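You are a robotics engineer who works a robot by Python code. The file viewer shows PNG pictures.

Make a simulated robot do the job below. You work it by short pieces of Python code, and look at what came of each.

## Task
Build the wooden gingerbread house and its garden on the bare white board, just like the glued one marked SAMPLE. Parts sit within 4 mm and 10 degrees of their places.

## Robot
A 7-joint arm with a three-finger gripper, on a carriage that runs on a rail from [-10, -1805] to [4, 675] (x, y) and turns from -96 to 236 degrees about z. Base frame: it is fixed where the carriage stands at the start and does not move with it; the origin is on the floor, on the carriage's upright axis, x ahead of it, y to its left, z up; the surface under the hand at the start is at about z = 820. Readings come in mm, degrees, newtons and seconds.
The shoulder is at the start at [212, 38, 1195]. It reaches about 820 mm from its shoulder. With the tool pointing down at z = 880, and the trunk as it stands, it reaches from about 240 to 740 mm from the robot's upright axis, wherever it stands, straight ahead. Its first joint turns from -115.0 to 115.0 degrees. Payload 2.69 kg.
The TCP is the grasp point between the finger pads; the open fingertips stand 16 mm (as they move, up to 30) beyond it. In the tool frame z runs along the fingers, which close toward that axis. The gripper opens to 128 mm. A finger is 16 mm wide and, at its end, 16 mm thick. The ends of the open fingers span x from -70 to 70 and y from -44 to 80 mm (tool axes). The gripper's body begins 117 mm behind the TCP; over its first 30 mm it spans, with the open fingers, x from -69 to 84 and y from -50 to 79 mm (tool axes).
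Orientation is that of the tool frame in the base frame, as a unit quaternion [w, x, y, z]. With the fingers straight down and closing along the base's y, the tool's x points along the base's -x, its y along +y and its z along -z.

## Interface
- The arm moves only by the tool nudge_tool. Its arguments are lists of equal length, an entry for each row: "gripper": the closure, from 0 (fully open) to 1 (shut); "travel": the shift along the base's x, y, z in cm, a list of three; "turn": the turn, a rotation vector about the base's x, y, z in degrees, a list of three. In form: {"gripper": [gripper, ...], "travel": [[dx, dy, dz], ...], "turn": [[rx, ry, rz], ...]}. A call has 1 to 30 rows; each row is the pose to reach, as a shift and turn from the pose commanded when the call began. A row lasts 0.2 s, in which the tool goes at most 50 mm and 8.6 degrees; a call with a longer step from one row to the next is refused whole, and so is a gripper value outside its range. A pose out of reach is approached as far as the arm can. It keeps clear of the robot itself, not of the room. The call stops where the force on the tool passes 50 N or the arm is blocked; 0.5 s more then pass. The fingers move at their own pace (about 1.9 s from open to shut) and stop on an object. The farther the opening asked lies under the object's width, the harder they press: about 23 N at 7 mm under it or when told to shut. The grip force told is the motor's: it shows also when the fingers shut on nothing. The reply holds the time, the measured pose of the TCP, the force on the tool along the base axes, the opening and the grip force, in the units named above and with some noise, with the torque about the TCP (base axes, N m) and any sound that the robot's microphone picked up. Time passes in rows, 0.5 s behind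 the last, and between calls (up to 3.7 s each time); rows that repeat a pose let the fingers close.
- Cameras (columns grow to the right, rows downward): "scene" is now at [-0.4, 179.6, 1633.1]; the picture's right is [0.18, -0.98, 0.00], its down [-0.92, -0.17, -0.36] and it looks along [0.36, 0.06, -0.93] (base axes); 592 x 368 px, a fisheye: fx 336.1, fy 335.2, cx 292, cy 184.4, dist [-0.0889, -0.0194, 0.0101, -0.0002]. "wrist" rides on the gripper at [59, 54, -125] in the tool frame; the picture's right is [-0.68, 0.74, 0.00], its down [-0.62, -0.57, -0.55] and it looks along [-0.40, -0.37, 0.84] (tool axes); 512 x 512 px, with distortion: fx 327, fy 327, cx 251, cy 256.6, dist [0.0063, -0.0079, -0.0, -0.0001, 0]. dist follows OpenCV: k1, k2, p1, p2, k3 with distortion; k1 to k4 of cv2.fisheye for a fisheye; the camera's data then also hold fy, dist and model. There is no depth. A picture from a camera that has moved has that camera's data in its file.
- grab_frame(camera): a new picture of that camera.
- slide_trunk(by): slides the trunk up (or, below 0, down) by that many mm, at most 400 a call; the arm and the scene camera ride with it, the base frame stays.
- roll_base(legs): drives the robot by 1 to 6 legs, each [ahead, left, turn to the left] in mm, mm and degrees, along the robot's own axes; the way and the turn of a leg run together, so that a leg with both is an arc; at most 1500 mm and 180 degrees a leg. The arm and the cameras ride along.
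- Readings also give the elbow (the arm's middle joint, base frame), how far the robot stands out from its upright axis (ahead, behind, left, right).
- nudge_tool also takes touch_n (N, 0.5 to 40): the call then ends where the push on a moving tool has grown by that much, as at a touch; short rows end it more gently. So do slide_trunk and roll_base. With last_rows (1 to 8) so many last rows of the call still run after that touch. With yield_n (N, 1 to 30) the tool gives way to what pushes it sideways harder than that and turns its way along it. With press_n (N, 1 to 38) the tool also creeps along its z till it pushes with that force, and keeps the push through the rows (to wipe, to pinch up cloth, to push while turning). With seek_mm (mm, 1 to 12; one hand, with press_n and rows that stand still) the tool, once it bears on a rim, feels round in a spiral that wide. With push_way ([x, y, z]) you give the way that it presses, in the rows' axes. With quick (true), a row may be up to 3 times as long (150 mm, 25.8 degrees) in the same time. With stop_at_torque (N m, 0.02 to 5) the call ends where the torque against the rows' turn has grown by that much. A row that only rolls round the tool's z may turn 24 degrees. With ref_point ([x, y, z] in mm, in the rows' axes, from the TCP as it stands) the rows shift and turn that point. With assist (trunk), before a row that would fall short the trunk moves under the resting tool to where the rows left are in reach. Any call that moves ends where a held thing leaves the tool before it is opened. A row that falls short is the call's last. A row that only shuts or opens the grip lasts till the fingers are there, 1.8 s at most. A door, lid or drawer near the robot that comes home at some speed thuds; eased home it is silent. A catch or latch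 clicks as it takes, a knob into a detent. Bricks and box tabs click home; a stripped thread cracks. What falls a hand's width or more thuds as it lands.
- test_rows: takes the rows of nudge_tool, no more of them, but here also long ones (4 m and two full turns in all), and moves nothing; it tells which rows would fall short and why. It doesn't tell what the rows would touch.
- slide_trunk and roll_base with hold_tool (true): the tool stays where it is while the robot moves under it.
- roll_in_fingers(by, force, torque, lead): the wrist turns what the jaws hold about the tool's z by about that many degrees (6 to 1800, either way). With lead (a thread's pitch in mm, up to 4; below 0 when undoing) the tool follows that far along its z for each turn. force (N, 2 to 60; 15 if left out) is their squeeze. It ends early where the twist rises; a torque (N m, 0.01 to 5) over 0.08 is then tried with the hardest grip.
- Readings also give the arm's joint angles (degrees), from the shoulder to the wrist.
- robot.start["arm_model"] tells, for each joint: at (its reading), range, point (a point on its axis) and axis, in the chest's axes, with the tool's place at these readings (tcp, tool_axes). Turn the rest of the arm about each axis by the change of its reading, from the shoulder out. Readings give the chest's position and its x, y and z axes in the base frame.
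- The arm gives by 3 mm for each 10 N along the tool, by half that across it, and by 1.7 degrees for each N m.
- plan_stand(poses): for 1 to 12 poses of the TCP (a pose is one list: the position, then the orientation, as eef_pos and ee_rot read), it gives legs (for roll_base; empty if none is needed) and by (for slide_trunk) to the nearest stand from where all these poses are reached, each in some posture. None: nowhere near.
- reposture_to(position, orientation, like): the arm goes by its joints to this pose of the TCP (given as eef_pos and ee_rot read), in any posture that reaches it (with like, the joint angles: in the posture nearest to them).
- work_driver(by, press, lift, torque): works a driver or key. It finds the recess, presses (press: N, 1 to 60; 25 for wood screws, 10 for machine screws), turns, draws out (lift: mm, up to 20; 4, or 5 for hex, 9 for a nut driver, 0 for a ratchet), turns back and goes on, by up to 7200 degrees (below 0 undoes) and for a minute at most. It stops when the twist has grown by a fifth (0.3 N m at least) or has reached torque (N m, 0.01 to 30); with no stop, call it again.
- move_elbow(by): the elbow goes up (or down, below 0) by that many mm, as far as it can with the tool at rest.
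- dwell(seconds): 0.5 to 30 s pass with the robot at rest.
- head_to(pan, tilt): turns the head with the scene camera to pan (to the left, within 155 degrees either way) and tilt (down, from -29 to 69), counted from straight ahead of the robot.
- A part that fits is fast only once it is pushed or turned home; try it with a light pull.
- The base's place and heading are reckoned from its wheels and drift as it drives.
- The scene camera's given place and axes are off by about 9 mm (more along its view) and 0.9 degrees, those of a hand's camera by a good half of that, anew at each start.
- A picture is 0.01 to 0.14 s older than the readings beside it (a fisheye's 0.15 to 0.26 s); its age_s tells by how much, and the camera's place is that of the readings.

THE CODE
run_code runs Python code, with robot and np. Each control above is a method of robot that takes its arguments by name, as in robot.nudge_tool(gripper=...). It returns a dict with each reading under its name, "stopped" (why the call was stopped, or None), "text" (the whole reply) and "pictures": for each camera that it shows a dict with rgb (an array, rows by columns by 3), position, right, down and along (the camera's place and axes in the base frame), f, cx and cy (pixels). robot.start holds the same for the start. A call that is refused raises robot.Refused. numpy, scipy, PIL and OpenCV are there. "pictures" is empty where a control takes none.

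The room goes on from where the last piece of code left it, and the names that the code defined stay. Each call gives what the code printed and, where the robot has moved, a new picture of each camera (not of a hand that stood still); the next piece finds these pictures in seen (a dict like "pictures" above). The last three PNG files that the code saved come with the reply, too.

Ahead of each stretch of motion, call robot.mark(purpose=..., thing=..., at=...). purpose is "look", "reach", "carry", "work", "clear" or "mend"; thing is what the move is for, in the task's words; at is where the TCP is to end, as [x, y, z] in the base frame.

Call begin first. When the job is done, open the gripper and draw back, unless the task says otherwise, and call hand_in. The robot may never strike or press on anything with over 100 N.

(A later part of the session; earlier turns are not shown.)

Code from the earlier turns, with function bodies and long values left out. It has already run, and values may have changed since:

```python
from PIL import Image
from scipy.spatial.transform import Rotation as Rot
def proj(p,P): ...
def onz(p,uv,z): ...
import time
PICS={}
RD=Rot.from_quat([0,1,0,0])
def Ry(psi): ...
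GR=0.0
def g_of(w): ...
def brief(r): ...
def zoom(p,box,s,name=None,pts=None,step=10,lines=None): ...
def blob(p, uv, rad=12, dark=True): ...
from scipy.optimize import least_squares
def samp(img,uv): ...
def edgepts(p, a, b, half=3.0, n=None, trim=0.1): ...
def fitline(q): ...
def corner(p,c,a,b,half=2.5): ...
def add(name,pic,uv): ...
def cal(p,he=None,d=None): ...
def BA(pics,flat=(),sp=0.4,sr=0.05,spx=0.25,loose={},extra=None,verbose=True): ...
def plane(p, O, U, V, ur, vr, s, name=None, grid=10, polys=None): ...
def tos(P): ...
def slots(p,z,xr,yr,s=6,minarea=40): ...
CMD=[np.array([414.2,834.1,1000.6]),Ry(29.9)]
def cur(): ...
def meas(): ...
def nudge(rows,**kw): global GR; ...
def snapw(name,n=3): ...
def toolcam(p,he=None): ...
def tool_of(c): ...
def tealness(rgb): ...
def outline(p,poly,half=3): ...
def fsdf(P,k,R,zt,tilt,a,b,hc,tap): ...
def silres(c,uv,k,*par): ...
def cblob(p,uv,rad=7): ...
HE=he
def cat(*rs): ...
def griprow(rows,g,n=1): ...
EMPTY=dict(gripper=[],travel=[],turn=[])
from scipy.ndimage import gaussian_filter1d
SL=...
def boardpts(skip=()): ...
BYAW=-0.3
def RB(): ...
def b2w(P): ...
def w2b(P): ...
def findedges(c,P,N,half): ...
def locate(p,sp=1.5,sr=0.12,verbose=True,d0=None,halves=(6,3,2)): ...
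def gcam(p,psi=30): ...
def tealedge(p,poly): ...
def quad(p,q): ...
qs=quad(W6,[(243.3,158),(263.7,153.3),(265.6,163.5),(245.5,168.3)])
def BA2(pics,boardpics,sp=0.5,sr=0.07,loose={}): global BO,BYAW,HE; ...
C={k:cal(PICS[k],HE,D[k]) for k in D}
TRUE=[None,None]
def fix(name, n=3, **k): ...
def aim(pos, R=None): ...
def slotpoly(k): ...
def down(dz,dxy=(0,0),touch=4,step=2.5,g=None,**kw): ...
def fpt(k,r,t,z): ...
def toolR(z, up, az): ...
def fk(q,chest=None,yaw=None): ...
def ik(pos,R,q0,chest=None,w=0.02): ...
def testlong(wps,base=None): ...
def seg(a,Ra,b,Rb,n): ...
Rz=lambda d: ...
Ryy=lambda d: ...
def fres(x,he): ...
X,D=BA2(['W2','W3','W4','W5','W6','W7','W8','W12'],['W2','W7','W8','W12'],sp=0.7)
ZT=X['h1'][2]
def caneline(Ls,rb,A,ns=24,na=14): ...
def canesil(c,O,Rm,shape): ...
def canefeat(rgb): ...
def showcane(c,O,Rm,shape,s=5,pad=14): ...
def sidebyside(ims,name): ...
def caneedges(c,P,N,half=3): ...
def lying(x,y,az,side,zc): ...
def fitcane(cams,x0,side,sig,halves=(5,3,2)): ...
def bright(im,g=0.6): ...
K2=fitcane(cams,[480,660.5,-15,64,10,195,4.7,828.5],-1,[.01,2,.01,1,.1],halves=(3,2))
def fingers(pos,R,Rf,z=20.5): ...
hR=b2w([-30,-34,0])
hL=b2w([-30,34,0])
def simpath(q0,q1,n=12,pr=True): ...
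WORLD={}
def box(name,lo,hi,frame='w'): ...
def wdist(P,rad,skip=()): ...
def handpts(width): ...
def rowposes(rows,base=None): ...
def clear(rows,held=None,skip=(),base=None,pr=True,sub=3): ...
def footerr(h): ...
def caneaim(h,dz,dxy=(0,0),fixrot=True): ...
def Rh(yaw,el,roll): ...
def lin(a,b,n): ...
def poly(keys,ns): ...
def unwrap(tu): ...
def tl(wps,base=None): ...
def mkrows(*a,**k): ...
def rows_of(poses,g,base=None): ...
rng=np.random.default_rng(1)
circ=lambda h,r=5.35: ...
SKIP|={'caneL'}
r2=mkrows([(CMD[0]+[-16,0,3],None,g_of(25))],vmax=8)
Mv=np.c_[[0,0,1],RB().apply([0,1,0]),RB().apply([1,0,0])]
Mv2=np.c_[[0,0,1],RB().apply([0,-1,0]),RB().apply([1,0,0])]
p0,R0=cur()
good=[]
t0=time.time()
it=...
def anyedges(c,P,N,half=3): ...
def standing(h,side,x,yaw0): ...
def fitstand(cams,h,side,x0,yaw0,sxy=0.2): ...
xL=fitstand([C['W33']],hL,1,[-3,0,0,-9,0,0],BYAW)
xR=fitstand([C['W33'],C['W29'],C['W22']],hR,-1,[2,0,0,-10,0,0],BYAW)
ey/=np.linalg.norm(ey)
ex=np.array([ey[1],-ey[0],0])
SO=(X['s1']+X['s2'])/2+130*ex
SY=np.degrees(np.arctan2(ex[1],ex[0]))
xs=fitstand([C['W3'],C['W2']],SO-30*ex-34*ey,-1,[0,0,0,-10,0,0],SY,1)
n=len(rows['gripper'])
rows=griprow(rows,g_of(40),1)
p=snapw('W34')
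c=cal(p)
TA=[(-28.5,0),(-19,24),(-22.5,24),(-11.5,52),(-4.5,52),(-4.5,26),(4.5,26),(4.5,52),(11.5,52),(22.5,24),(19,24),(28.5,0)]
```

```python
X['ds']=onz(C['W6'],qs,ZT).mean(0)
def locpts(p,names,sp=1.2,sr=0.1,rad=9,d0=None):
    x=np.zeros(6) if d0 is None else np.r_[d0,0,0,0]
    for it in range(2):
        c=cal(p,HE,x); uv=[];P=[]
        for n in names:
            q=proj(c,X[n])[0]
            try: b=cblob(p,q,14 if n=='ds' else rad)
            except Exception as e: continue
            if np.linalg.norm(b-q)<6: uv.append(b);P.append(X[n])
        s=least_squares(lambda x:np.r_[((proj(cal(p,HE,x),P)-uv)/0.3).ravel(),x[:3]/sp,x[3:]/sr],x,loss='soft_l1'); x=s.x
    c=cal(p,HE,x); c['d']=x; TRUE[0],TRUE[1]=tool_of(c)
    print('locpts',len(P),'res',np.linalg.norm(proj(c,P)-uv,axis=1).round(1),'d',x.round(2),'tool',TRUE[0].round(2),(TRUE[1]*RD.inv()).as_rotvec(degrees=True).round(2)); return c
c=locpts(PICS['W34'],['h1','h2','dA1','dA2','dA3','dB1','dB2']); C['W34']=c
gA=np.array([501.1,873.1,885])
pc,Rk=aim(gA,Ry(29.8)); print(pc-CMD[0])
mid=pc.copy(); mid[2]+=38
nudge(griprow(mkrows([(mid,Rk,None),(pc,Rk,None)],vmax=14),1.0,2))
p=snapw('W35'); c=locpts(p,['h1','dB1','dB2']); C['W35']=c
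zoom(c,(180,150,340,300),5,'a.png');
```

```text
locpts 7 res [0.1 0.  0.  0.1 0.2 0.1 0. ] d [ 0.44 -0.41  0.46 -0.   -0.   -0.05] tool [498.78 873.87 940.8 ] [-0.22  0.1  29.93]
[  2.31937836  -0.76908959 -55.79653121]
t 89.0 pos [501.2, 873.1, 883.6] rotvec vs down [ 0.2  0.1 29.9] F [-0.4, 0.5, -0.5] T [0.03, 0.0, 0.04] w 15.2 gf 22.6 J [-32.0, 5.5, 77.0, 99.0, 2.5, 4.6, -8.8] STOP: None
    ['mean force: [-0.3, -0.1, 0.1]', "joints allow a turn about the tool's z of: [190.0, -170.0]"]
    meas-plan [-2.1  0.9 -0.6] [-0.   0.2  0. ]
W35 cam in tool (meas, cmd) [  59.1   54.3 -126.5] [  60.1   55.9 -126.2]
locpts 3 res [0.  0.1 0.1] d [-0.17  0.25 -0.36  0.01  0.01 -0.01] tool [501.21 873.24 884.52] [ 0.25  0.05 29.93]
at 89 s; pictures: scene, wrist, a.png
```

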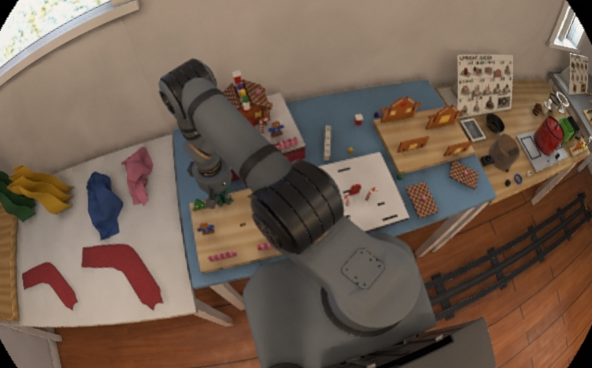

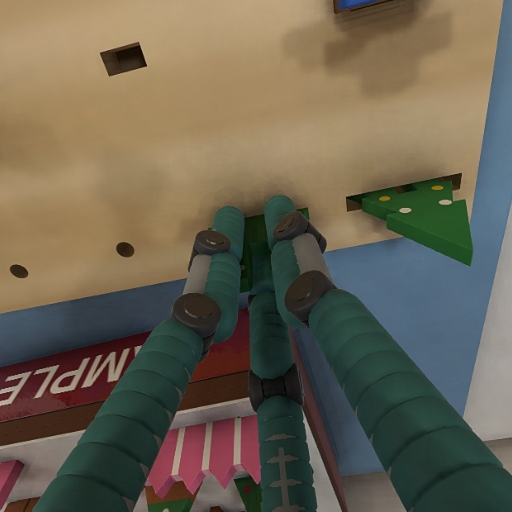

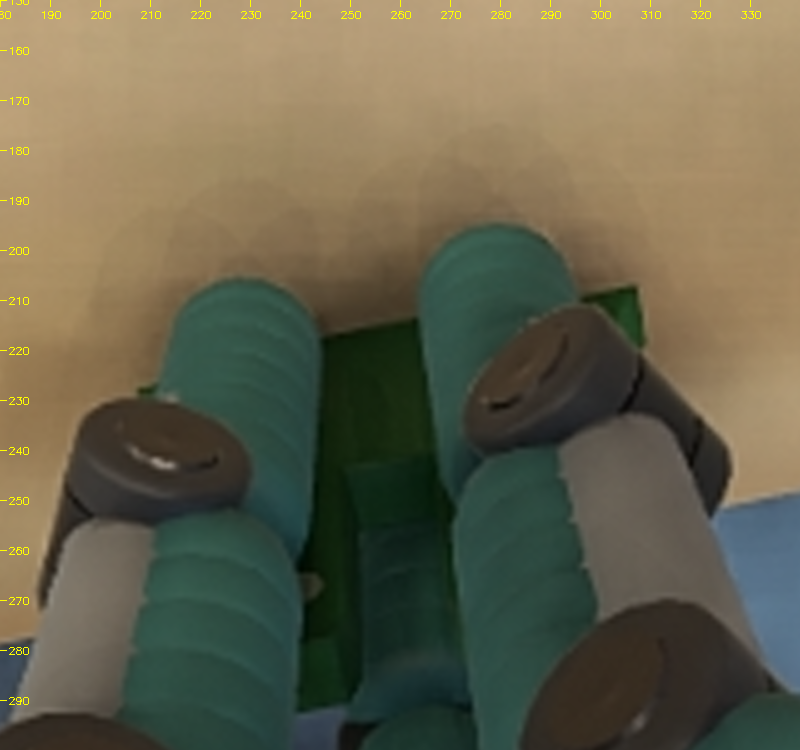

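```python
def platepts(poly,off,psi=30,step=4):
    # outline (u,h) of a plate held at grip-frame offset off -> points in the tool frame
    q=np.array(poly+[poly[0]],float); P=[]
    for a,b in zip(q[:-1],q[1:]):
        for t in np.linspace(0,1,max(int(np.linalg.norm(b-a)/step),1),endpoint=False): u,h=a+(b-a)*t; P.append([0,-u,h])
    P=np.array(P)+off; return Ry(psi).inv().apply(P),np.full(len(P),4.)
def withtab(poly,w,L=10): return [(w/2,0),(w/2,-L),(-w/2,-L),(-w/2,0)]+poly
def slotc(k): return b2w([SL[k][0],SL[k][1],0])
def parterr(target,offt,Rt=None):
    e=TRUE[0]+TRUE[1].apply(offt)-target
    print('part-target',e.round(2),'' if Rt is None else (TRUE[1]*Rt.inv()).as_rotvec(degrees=True).round(2)); return e
def gripview(p,psi,facex,ur,vr,polys,off,s=8):
    return plane(gcam(p,psi),[facex,off[1],off[2]],[0,-1,0],[0,0,1],ur,vr,s,polys=polys,grid=10)
offA=np.array([3.7,-0.14,-36.5]); held=platepts(withtab(TA,32),offA)
del WORLD['t_treeA']
T=slotc('tree'); Rt=Ry(30+BYAW); hov=T-offA+[0,0,18]
robot.mark(purpose='carry',thing='tree, lower half',at=list(T-offA))
p0=CMD[0]
rows=griprow(mkrows([(p0+[0,0,22],None,None),([495,850,965],None,None),([440,730,978],None,None),(hov+[3,15,45],Rt,None),(hov,Rt,None)],vmax=36),1.0,2)
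cl=clear(rows,held,skip=('trayL','board')); t=tl(rowposes(rows)); print(t)
if 'every' in t and min(cl)[0]>5:
    nudge(rows); c=fix('W36',sp=1.0,sr=0.08); parterr(T,Ry(30).inv().apply(offA),Rt)
    sidebyside([gripview(PICS['W35'],30,-0.3,(-35,35),(-15,55),[withtab(TA,32)],offA),gripview(PICS['W36'],30,-0.3,(-35,35),(-15,55),[withtab(TA,32)],offA)],'a.png')
```

```text
clearance [17, 22, 33, 56, 45, 33, 20, (4.7, 't_green', 'held'), (5.4, 't_green', 'held'), 23, 37, 25, 21, 21, 21]
every row is in reach
at 89 s; pictures: scene, wrist
```

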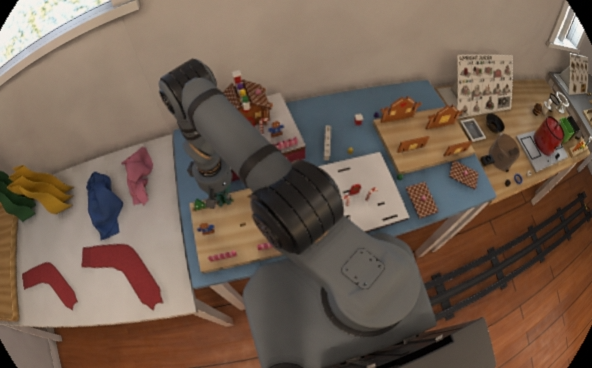

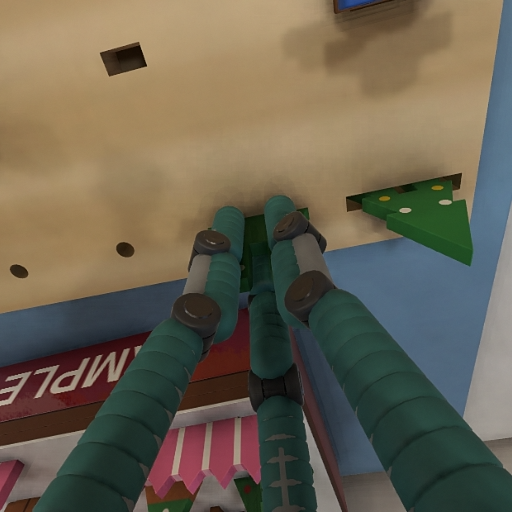

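```python
def liftrows(dz=(5,13,24)): return dict(gripper=[GR]*len(dz),travel=[[0,0,z/10] for z in dz],turn=[[0,0,0]]*len(dz))
def after(rows,wps,**k):
    # rows that go on from the end of rows
    ps=rowposes(rows); global GR
    g0=GR; GR=rows['gripper'][-1]
    r2=mkrows(wps,base=ps[-1],**k); GR=g0
    return rows_of(ps+rowposes(r2,ps[-1]),rows['gripper']+r2['gripper'])
rows=griprow(after(liftrows(),[([492,845,940],None,None),([465,660,945],None,None),(hov+[4,6,32],Rt,None),(hov,Rt,None)],vmax=36),1.0,2)
cl=clear(rows,held,skip=('trayL','board')); t=tl(rowposes(rows)); print(t)
if 'every' in t and min(cl)[0]>10:
    nudge(rows); c=fix('W36',sp=1.0,sr=0.08); parterr(T,Ry(30).inv().apply(offA),Rt)
    sidebyside([gripview(PICS['W35'],30,-0.3,(-35,35),(-15,55),[withtab(TA,32)],offA),gripview(PICS['W36'],30,-0.3,(-35,35),(-15,55),[withtab(TA,32)],offA)],'a.png')
```

```text
clearance [(12.8, 'table', 'held'), 18, 18, 22, 38, 58, 46, 41, 36, 35, 38, 43, 37, 23, 21, 21, 21]
every row is in reach
t 93.4 pos [379.6, 582.0, 898.4] rotvec vs down [-0.1  0.1 29.7] F [0.7, 0.5, -0.2] T [0.01, 0.03, -0.01] w 15.2 gf 22.6 J [-37.9, 76.4, 74.5, 124.1, 5.8, -21.4, -63.6] STOP: None
    ['mean force: [-0.24, -0.21, -0.39]', "joints allow a turn about the tool's z of: [360.0, -110.0]"]
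    meas-plan [ 0.2 -0.1  2. ] [-0.1  0.1  0. ]
W36 cam in tool (meas, cmd) [  60.    54.6 -124.3] [  59.6   54.6 -126.4]
locate: n 142 mad 0.09 d [-1.23  1.88  0.54 -0.04 -0.09  0.    0.01] tool [377.49 583.49 897.98] [-0.05  0.06 29.6 ]
part-target [-1.98  1.35 19.58] [-0.07  0.05 -0.05]
at 93 s; pictures: scene, wrist, a.png
```

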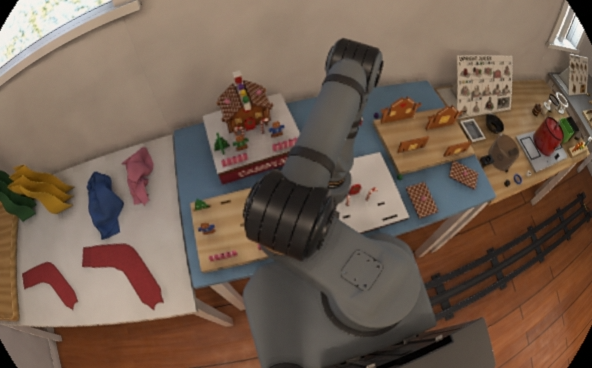

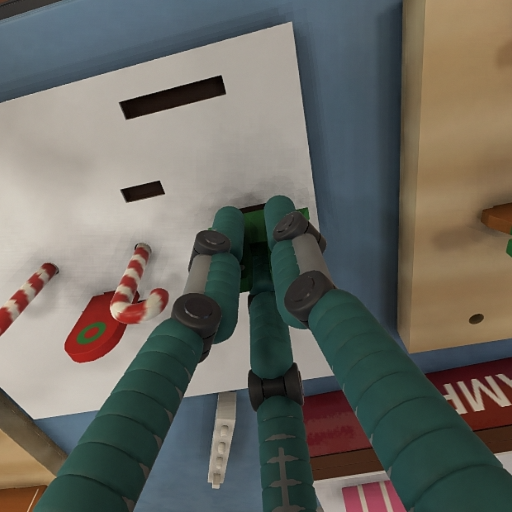

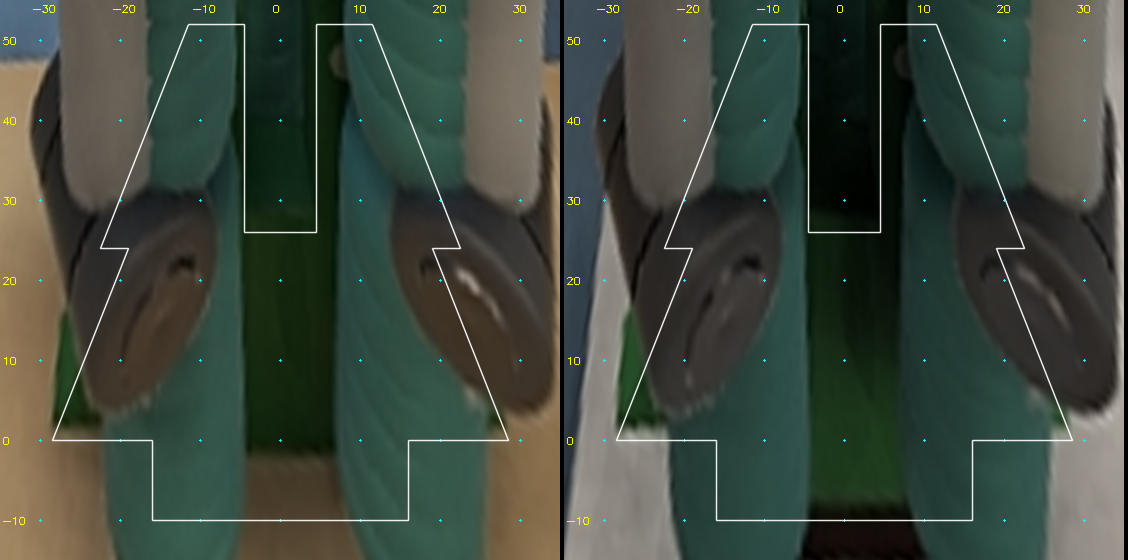

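```python
def insert(e,seat,first=None,touch=4,over=2.5,turn=(0,0,0),step=2.0):
    # e: measured part-target error; goes over the slot in the first rows, then down
    z0=e[2]; first=min(first if first is not None else z0-12,z0); zs=[first*.5,first]+list(np.arange(first+step,z0-seat+over+step*.5,step))
    rows=dict(gripper=[GR]*len(zs),travel=[[-e[0]/10,-e[1]/10,-z/10] for z in zs],turn=[list(map(float,turn))]*len(zs))
    rows['travel'].insert(2,rows['travel'][1]); rows['gripper'].append(GR); rows['turn'].append(rows['turn'][0])
    return nudge(rows,touch_n=touch)
offA=np.array([4.1,-0.14,-36.5]); oA=Ry(30).inv().apply(offA)
e=parterr(T,oA,Rt)
insert(e,0)
SKIP|={'tree'}
c=fix('W37',sp=1.0,sr=0.08); parterr(T,oA,Rt)
Image.fromarray(gripview(PICS['W37'],30,-0.3,(-35,35),(-15,55),[withtab(TA,32)],offA,s=6)).save('a.png')
```

```text
part-target [-1.58  1.35 19.58] [-0.07  0.05 -0.05]
t 96.0 pos [380.3, 581.6, 879.5] rotvec vs down [ 0.   0.1 29.5] F [-0.5, 0.6, 0.0] T [-0.06, 0.04, 0.0] w 15.2 gf 22.7 J [-37.2, 75.4, 78.4, 120.6, 6.1, -21.8, -63.3] STOP: stopped in row 10: the force on the tool changed by as much as was asked; the commanded pose now lies on the row's line, as far along as the tool got
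    ["joints allow a turn about the tool's z of: [360.0, -150.0]", "stopped in row 10: the force on the tool changed by as much as was asked; the commanded pose now lies on the row's line, as far along as the tool got"]
    meas-plan [-0.7  0.9  4.7] [-0.   0.1 -0.1]
W37 cam in tool (meas, cmd) [  57.8   55.8 -125. ] [  57.5   55.9 -125.1]
locate: n 144 mad 0.1 d [-0.66 -1.15 -0.69  0.   -0.02 -0.05  0.03] tool [379.82 582.07 878.36] [-0.01  0.21 29.54]
part-target [ 0.66 -0.08 -0.06] [-0.07  0.2  -0.12]
at 96 s; pictures: scene, wrist, a.png
```

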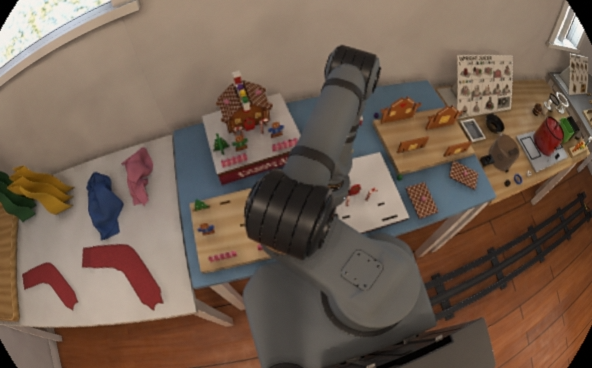

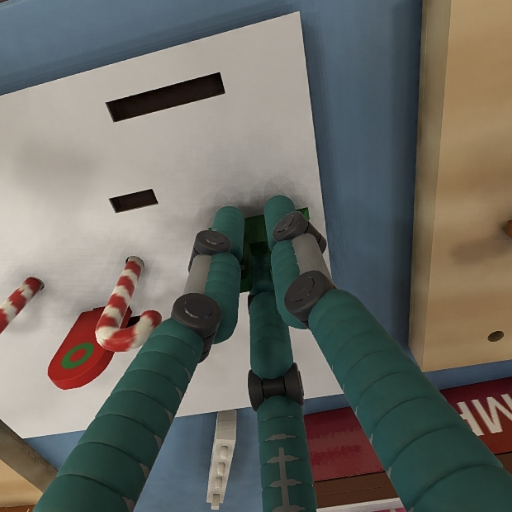

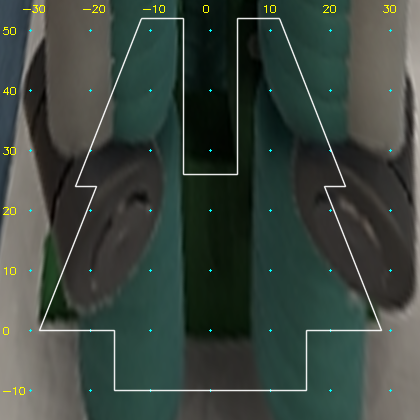

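```python
box('treeA',(-44,84,0),(-36,142,53),'b')
def release_and(wps,w_open,lift,vmax=38,wmax=7.8,hold=1):
    rows=griprow(EMPTY,g_of(w_open),1)
    n=int(np.ceil(lift/22)); zs=[6]+list(np.linspace(6,lift,n+1)[1:])
    rows=cat(rows,dict(gripper=[g_of(w_open)]*len(zs),travel=[[0,0,z/10] for z in zs],turn=[[0,0,0]]*len(zs)))
    rows=after(rows,wps,vmax=vmax,wmax=wmax); return griprow(rows,rows['gripper'][-1],hold),len(zs)+1
def run2(rows,k,mark1,mark2):
    # first k rows under one mark, the rest under the next
    ps=rowposes(rows); g=rows['gripper']
    robot.mark(**mark1); r=nudge(rows_of(ps[:k],g[:k]))
    if r['stopped']: return r
    robot.mark(**mark2); return nudge(rows_of(ps[k:],g[k:]))
rows,k=release_and([([465,665,955],Ry(30),None),([498,900,965],None,g_of(38)),([501.6,953.2,950],None,None)],32,56)
cl=clear(rows,skip=('board',)); t=tl(rowposes(rows)); print(t)
run2(rows,k,dict(purpose='clear',thing='tree, lower half',at=list(CMD[0]+[0,0,56])),dict(purpose='reach',thing='tree, upper half',at=[501.6,953.2,896]))
X['ts']=np.array([X['dA1'][0]+4,873.1,ZT])
p=snapw('W38'); c=locpts(p,['h1','h2','dB1','dB2']); C['W38']=c
TB=[(-28.5,0),(-19,24),(-22.5,24),(-13.5,46),(-17,46),(0,83.5),(17,46),(13.5,46),(22.5,24),(19,24),(28.5,0),(4.5,0),(4.5,27),(-4.5,27),(-4.5,0)]
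plane(c,[501.35,953.25,827.6],[0,-1,0],[0,0,1],(-45,45),(0,110),7,'a.png',polys=[TB]);
```

```text
clearance [(1.9, 'treeA', 'joint1'), (2.1, 'treeA', 'joint1'), (2.8, 'treeA', 'finger2'), (2.8, 'treeA', 'finger2'), (6.7, 'treeA', 'finger2'), 15, 18, 35, 29, 33, 38, 44, 52, 44, 28, 18, (13.7, 't_treeB', 'finger1'), (13.7, 't_treeB', 'finger1')]
every row is in reach
t 97.7 pos [379.4, 581.0, 934.8] rotvec vs down [ 0.   0.1 29.5] F [0.6, 0.5, 0.3] T [0.01, 0.03, 0.0] w 31.6 gf 0.2 J [-37.3, 75.6, 66.8, 129.5, 5.4, -18.8, -64.3] STOP: None
    ["joints allow a turn about the tool's z of: [360.0, -150.0]"]
    meas-plan [-0.9 -0.6 -0.7] [-0.   0.1 -0.1]
t 100.9 pos [501.8, 950.4, 948.5] rotvec vs down [-0.1  0.2 29.8] F [0.6, -0.8, -0.4] T [0.02, 0.04, -0.01] w 38.2 gf 0.0 J [-48.8, 18.2, 68.2, 93.5, -5.4, 21.4, -5.2] STOP: None
    ["joints allow a turn about the tool's z of: [190.0, -180.0]"]
    meas-plan [ 0.2 -2.8 -1.5] [-0.2  0.2 -0.2]
W38 cam in tool (meas, cmd) [  58.1   56.4 -126. ] [  58.5   54.2 -124.7]
locpts 4 res [1.1 1.  0.1 0.1] d [-0.59 -0.1   0.48 -0.02  0.01 -0.21] tool [501.05 952.51 949.63] [-0.01  0.2  29.67]
at 101 s; pictures: scene, wrist, a.png
```

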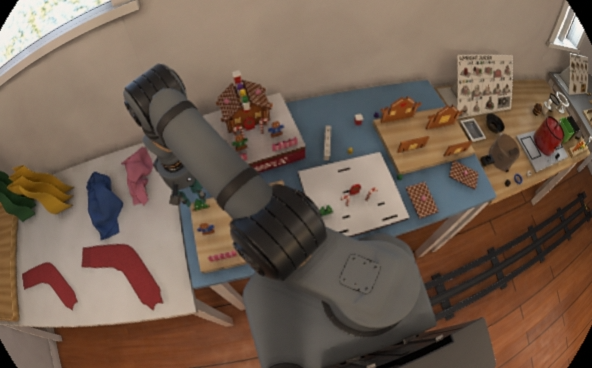

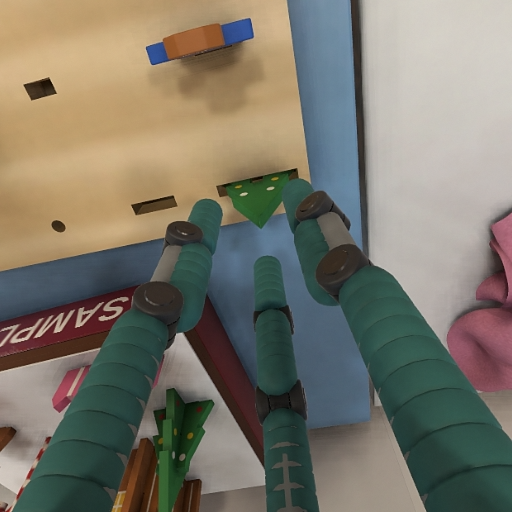

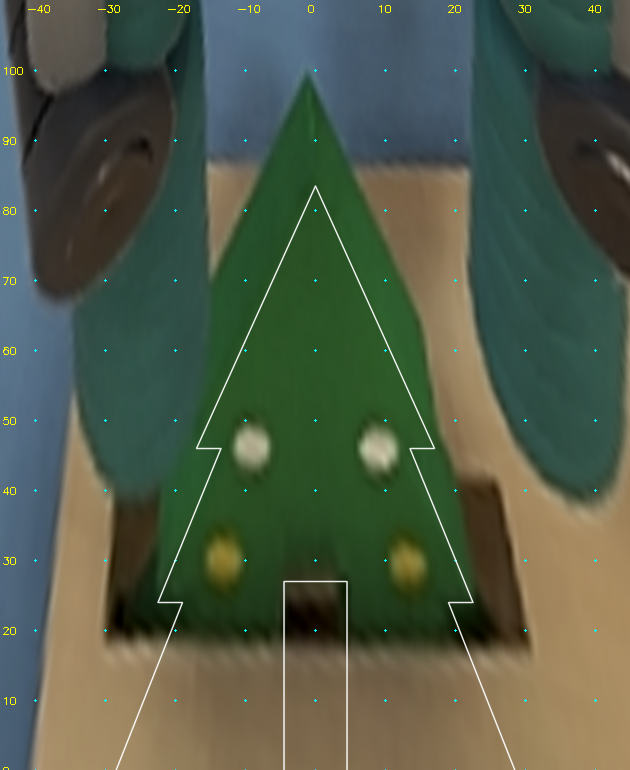

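```python
gB=np.array([501.6,953.25,895.8])
pc,Rk=aim(gB,Ry(29.8)); mid=pc+[0,0,36]
nudge(griprow(mkrows([(mid,Rk,None),(pc,Rk,None)],vmax=14),1.0,2))
p=snapw('W39'); c=locpts(p,['h2','ds']); C['W39']=c
offB=np.array([3.75,953.25-TRUE[0][1],827.6-TRUE[0][2]]); print(offB)
sidebyside([zoom(c,(180,150,340,300),4),gripview(p,30,-0.25,(-35,35),(0,100),[TB],offB,s=6)],'a.png')
```

```text
t 103.4 pos [502.0, 953.9, 895.8] rotvec vs down [ 0.   0.2 30.4] F [0.1, 0.8, -0.3] T [0.0, 0.0, -0.03] w 15.1 gf 22.9 J [-47.9, 16.6, 78.2, 85.7, -4.7, 19.0, -4.5] STOP: None
    ['mean force: [0.07, 0.31, 0.5]', "joints allow a turn about the tool's z of: [190.0, -180.0]"]
    meas-plan [-0.2 -0.  -0.4] [-0.1  0.4  0.3]
W39 cam in tool (meas, cmd) [  59.4   53.7 -125. ] [  58.9   53.2 -125.2]
locpts 1 res [0.] d [-0.28  0.84 -1.1   0.03  0.01  0.  ] tool [501.84 953.63 894.47] [-0.02  0.2  30.24]
[  3.75        -0.37637591 -66.86733503]
at 103 s; pictures: scene, wrist, a.png
```

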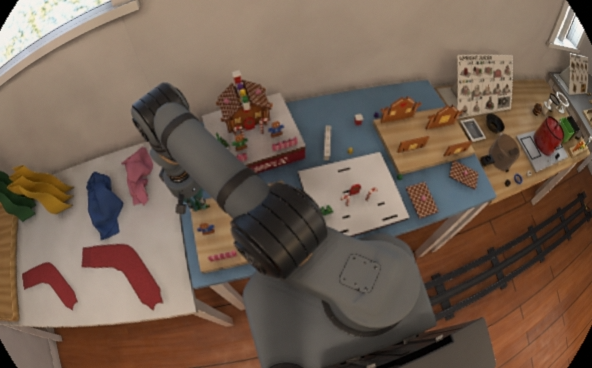

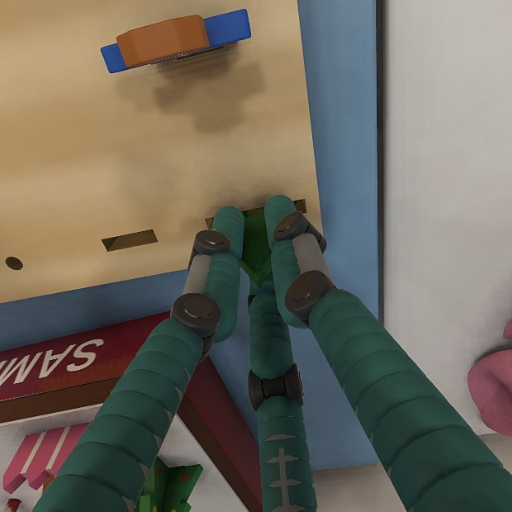

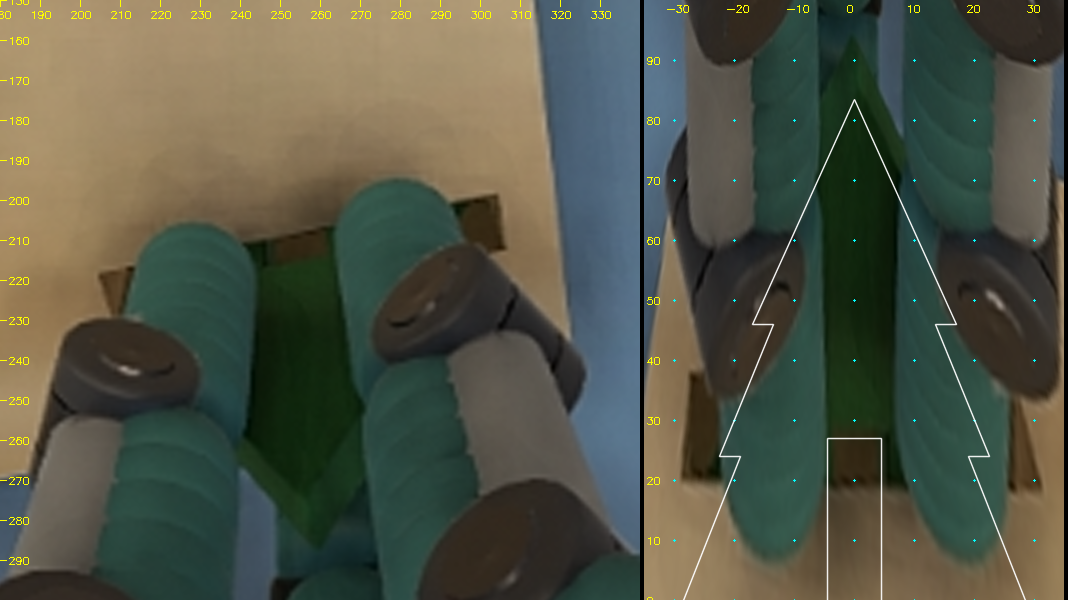

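```python
del WORLD['t_treeB']
oB=Ry(30).inv().apply(offB); held=platepts(TB,offB)
Rt=Ry(-60+BYAW); hov=T-Rt.apply(oB)+[0,0,60]
robot.mark(purpose='carry',thing='tree, upper half',at=list(T-Rt.apply(oB)+[0,0,14]))
rows=griprow(after(liftrows((5,14,26,40)),[([495,910,970],Ry(20),None),([470,690,985],Ry(-40),None),(hov+[8,10,12],Rt,None),(hov,Rt,None)],vmax=36),1.0,2)
cl=clear(rows,held,skip=('trayL','board','table')); t=tl(rowposes(rows)); print(t)
if 'every' in t and min(cl)[0]>3:
    nudge(rows); c=fix('W40',sp=1.0,sr=0.08); parterr(T,oB,Rt)
    def polyw(poly,O,U,N,t): return [proj(c,[O+u*U+np.array([0,0,h])+s*t*N for u,h in poly+[poly[0]]]) for s in(-1,1)]
    sidebyside([zoom(c,(190,140,330,300),5,lines=polyw(TA,T,RB().apply([0,1,0]),RB().apply([1,0,0]),4)),bright(zoom(c,(190,140,330,300),5),.7),gripview(PICS['W40'],30,-0.25,(-35,35),(-20,100),[TB],offB,s=6)],'a.png')
```

```text
clearance [58, 58, 59, 62, 63, 63, 68, 73, 68, 50, 39, 33, 28, 26, 31, 35, 16, (13.6, 'treeA', 'held'), (3.0, 'treeA', 'held'), (3.0, 'treeA', 'held'), (3.0, 'treeA', 'held')]
every row is in reach
at 103 s; pictures: scene, wrist
```

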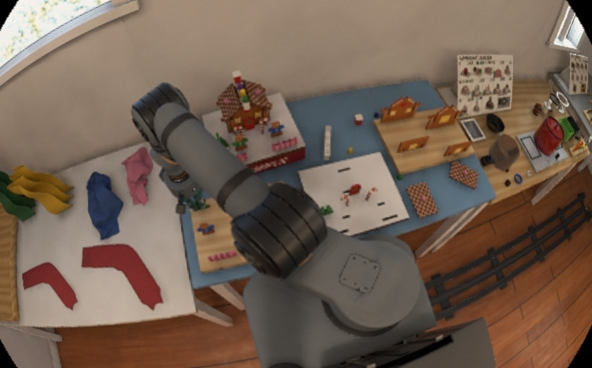

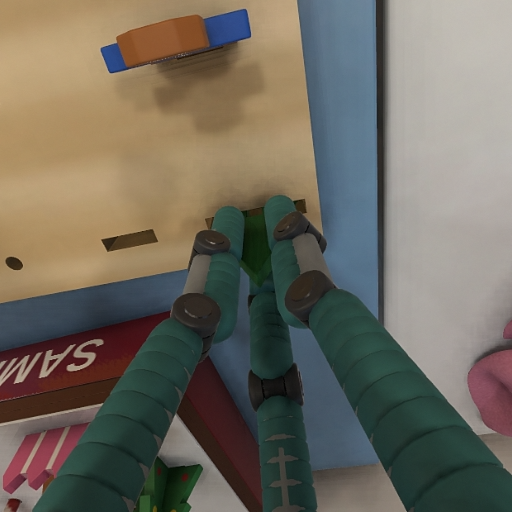

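```python
nudge(rows); c=fix('W40',sp=1.0,sr=0.08); parterr(T,oB,Rt)
def polyw(c,poly,O,U,N,t=4): return [proj(c,[O+u*U+np.array([0,0,h])+s*t*N for u,h in poly+[poly[0]]]) for s in(-1,1)]
sidebyside([zoom(c,(200,140,320,300),5,lines=polyw(c,TA,T,RB().apply([0,1,0]),RB().apply([1,0,0]))),bright(zoom(c,(200,140,320,300),5),.7),gripview(PICS['W40'],30,-0.25,(-35,35),(-20,100),[TB],offB,s=6)],'a.png')
```

```text
t 108.6 pos [385.9, 583.3, 966.2] rotvec vs down [  0.1   0.1 -60.4] F [0.3, -0.9, 0.5] T [0.03, 0.06, 0.0] w 15.1 gf 22.4 J [-39.3, 76.9, 59.2, 132.1, 2.7, -12.9, 26.0] STOP: None
    ['mean force: [-0.13, -0.34, -0.33]', "joints allow a turn about the tool's z of: [310.0, -210.0]"]
    meas-plan [ 2.4 -2.4 -2.6] [ 0.2  0.  -0.1]
W40 cam in tool (meas, cmd) [  61.    55.3 -125.8] [  57.3   56.2 -123.4]
locate: n 277 mad 0.07 d [ 0.01 -0.73 -0.57 -0.07 -0.05 -0.03 -0.08] tool [385.64 584.64 966.15] [  0.09   0.14 -60.37]
part-target [ 2.02 -0.88 57.37] [ 0.14  0.07 -0.03]
at 109 s; pictures: scene, wrist, a.png
```

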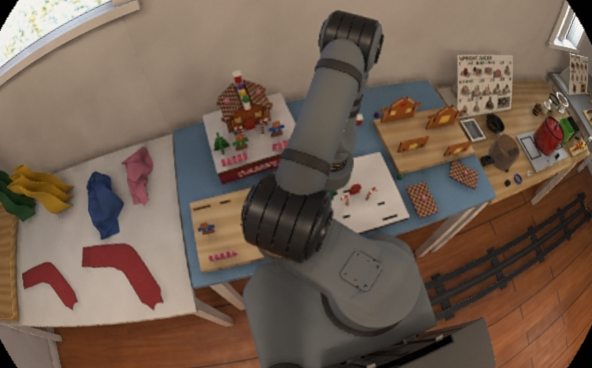

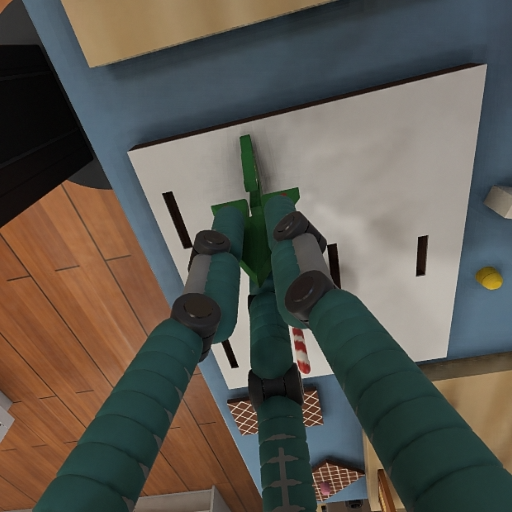

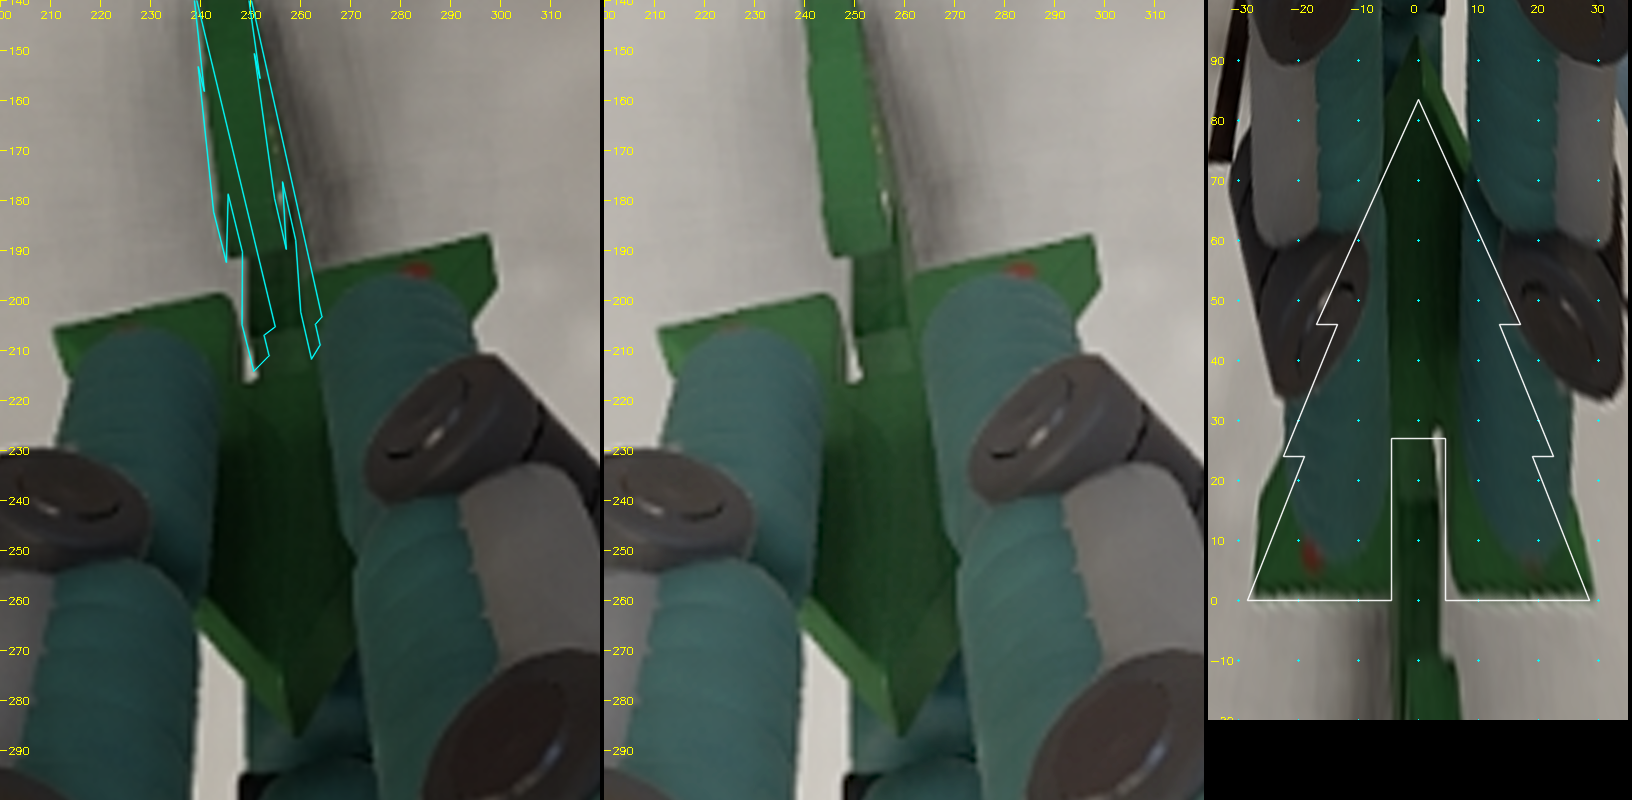

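```python
offB=np.array([3.95,-1.15,-66.9]); oB=Ry(30).inv().apply(offB); TBt=T+[0.4,0,0]
e=parterr(TBt,oB,Rt)
zs=[3,9,15,21,26,29,31,33,35,37,39,41,e[2]-14]
rows=dict(gripper=[GR]*len(zs),travel=[[-e[0]/10,-e[1]/10,-z/10] for z in zs],turn=[[0,0,0]]*len(zs))
nudge(rows,touch_n=3)
c=fix('W41',sp=1.0,sr=0.08); parterr(TBt,oB,Rt)
sidebyside([bright(zoom(c,(200,140,320,300),5),.7),gripview(PICS['W41'],30,-0.25,(-35,35),(-20,100),[TB],offB,s=6)],'a.png')
```

```text
part-target [ 0.85 -1.07 57.34] [ 0.14  0.07 -0.03]
t 111.0 pos [383.0, 584.3, 935.7] rotvec vs down [  0.1   0.1 -60.3] F [-0.6, -0.5, 0.5] T [0.01, 0.0, 0.0] w 15.1 gf 22.9 J [-39.8, 77.5, 65.8, 128.7, 3.8, -16.6, 26.7] STOP: stopped in row 9: the force on the tool changed by as much as was asked; the commanded pose now lies on the row's line, as far along as the tool got
    ["joints allow a turn about the tool's z of: [310.0, -240.0]", "stopped in row 9: the force on the tool changed by as much as was asked; the commanded pose now lies on the row's line, as far along as the tool got"]
    meas-plan [ 0.3 -2.5 10.3] [0.2 0.  0.1]
W41 cam in tool (meas, cmd) [  60.9   55.9 -125.6] [  60.7   55.7 -125.8]
locate: n 275 mad 0.06 d [-0.4  -0.19 -0.04  0.   -0.04 -0.11 -0.1 ] tool [382.78 586.43 936.01] [  0.09   0.1  -60.33]
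part-target [-1.98  0.69 27.2 ] [0.12 0.04 0.01]
at 111 s; pictures: scene, wrist, a.png
```

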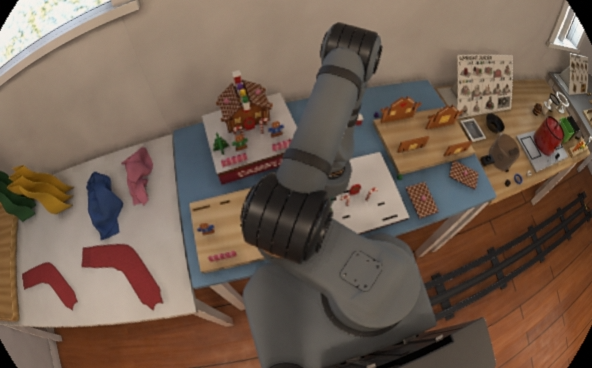

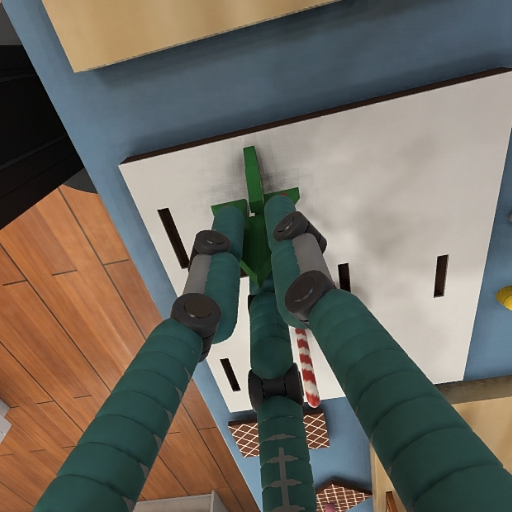

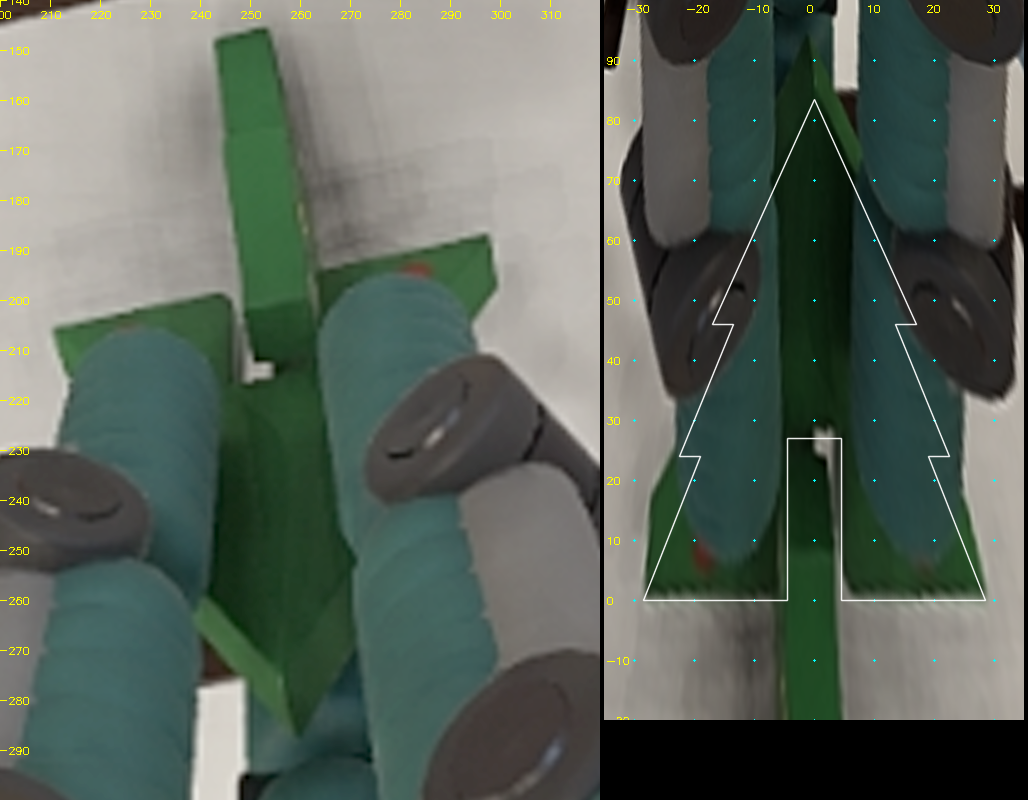

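```python
tr=[[0.8,-0.3,0.5],[1.7,-0.6,0.5],[1.7,-0.6,0]]+[[1.7,-0.6,-z] for z in(1.5,3,5,7,9,11,13.2)]
nudge(dict(gripper=[GR]*len(tr),travel=(np.array(tr)/10).tolist(),turn=[[0,0,0]]*len(tr)),touch_n=3)
c=fix('W42',sp=1.0,sr=0.08); parterr(TBt,oB,Rt)
sidebyside([bright(zoom(c,(200,140,320,300),5),.7),gripview(PICS['W42'],30,-0.25,(-35,35),(-20,100),[TB],offB,s=6)],'a.png')
```

```text
t 113.5 pos [383.8, 586.9, 923.2] rotvec vs down [  0.1   0.1 -60.4] F [0.2, 0.2, -0.1] T [-0.04, -0.03, 0.01] w 15.1 gf 22.9 J [-39.8, 77.2, 68.6, 126.7, 4.0, -17.5, 27.2] STOP: None
    ["joints allow a turn about the tool's z of: [310.0, -240.0]"]
    meas-plan [-0.9  3.2  0.7] [ 0.2  0.  -0.1]
W42 cam in tool (meas, cmd) [  57.7   54.5 -124.3] [  60.6   55.3 -125.2]
locate: n 271 mad 0.07 d [-0.45  1.11  0.9  -0.11 -0.02 -0.1  -0.08] tool [384.15 586.91 923.08] [  0.15   0.09 -60.36]
part-target [-0.57  1.23 14.27] [ 0.16  0.   -0.02]
at 113 s; pictures: scene, wrist, a.png
```

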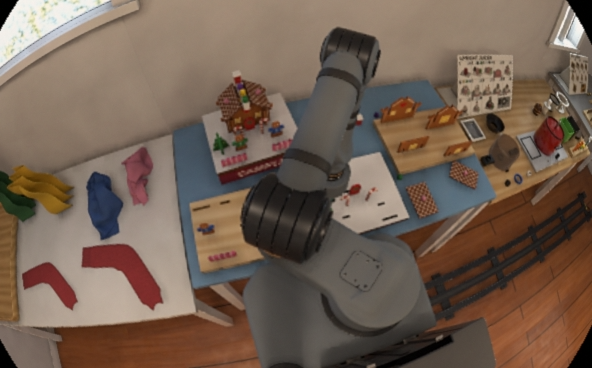

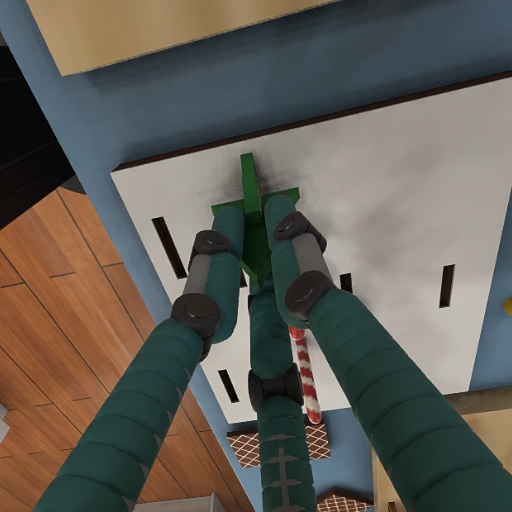

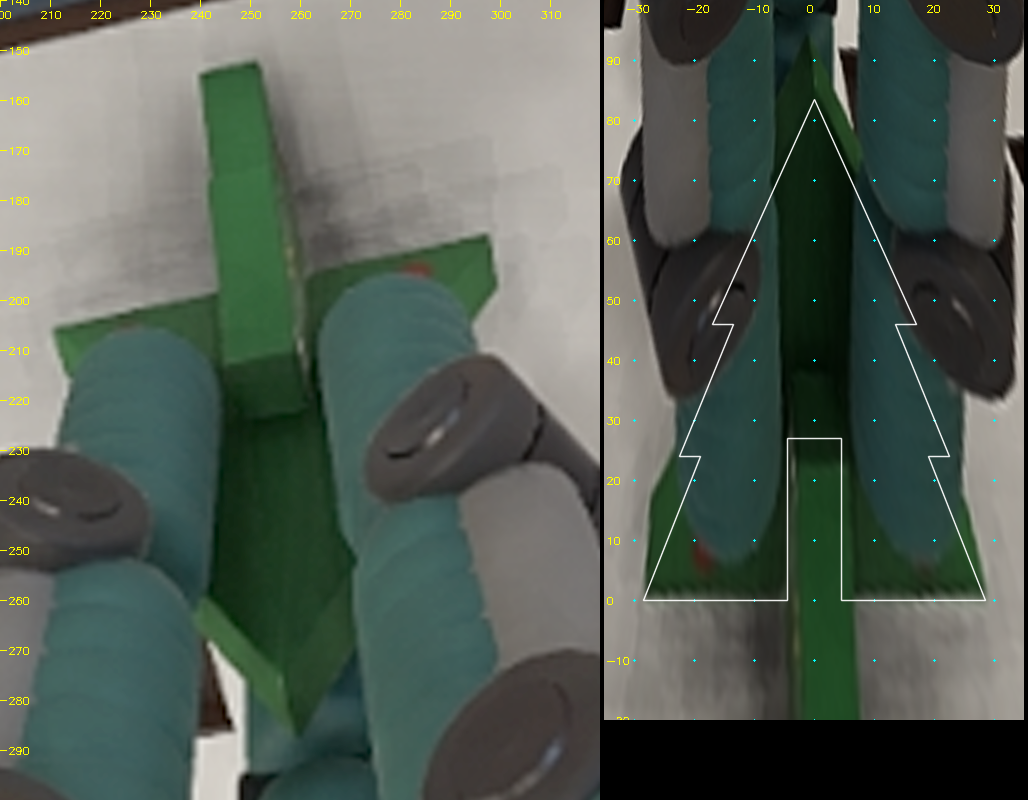

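```python
robot.mark(purpose='clear',thing='tree, upper half',at=list(CMD[0]+[0,0,45]))
nudge(griprow(EMPTY,g_of(26),3))
c=fix('W43',sp=1.0,sr=0.08)
U=RB().apply([1,0,0]);Nn=RB().apply([0,1,0])
sidebyside([bright(zoom(c,(190,140,330,300),5,lines=polyw(c,TB,T,U,Nn)),.8),plane(c,T+4*Nn,-U,[0,0,1],(-40,40),(-15,100),7,polys=[TB])],'a.png')
```

```text
t 114.4 pos [383.7, 587.0, 923.7] rotvec vs down [  0.1   0.  -60.4] F [-0.7, -0.6, 0.1] T [0.0, 0.03, -0.02] w 25.7 gf 0.0 J [-39.8, 77.2, 68.5, 126.8, 4.0, -17.5, 27.2] STOP: None
    ['mean force: [0.14, 0.21, 0.47]', "joints allow a turn about the tool's z of: [310.0, -240.0]"]
    meas-plan [-1.   3.3  1.2] [ 0.1 -0.1 -0.1]
W43 cam in tool (meas, cmd) [  58.8   55.1 -125.4] [  61.9   55.7 -126.8]
locate: n 253 mad 0.08 d [-0.08 -0.21 -0.26 -0.06 -0.01 -0.02 -0.08] tool [384.17 586.97 923.54] [  0.12   0.1  -60.36]
at 114 s; pictures: scene, wrist, a.png
```

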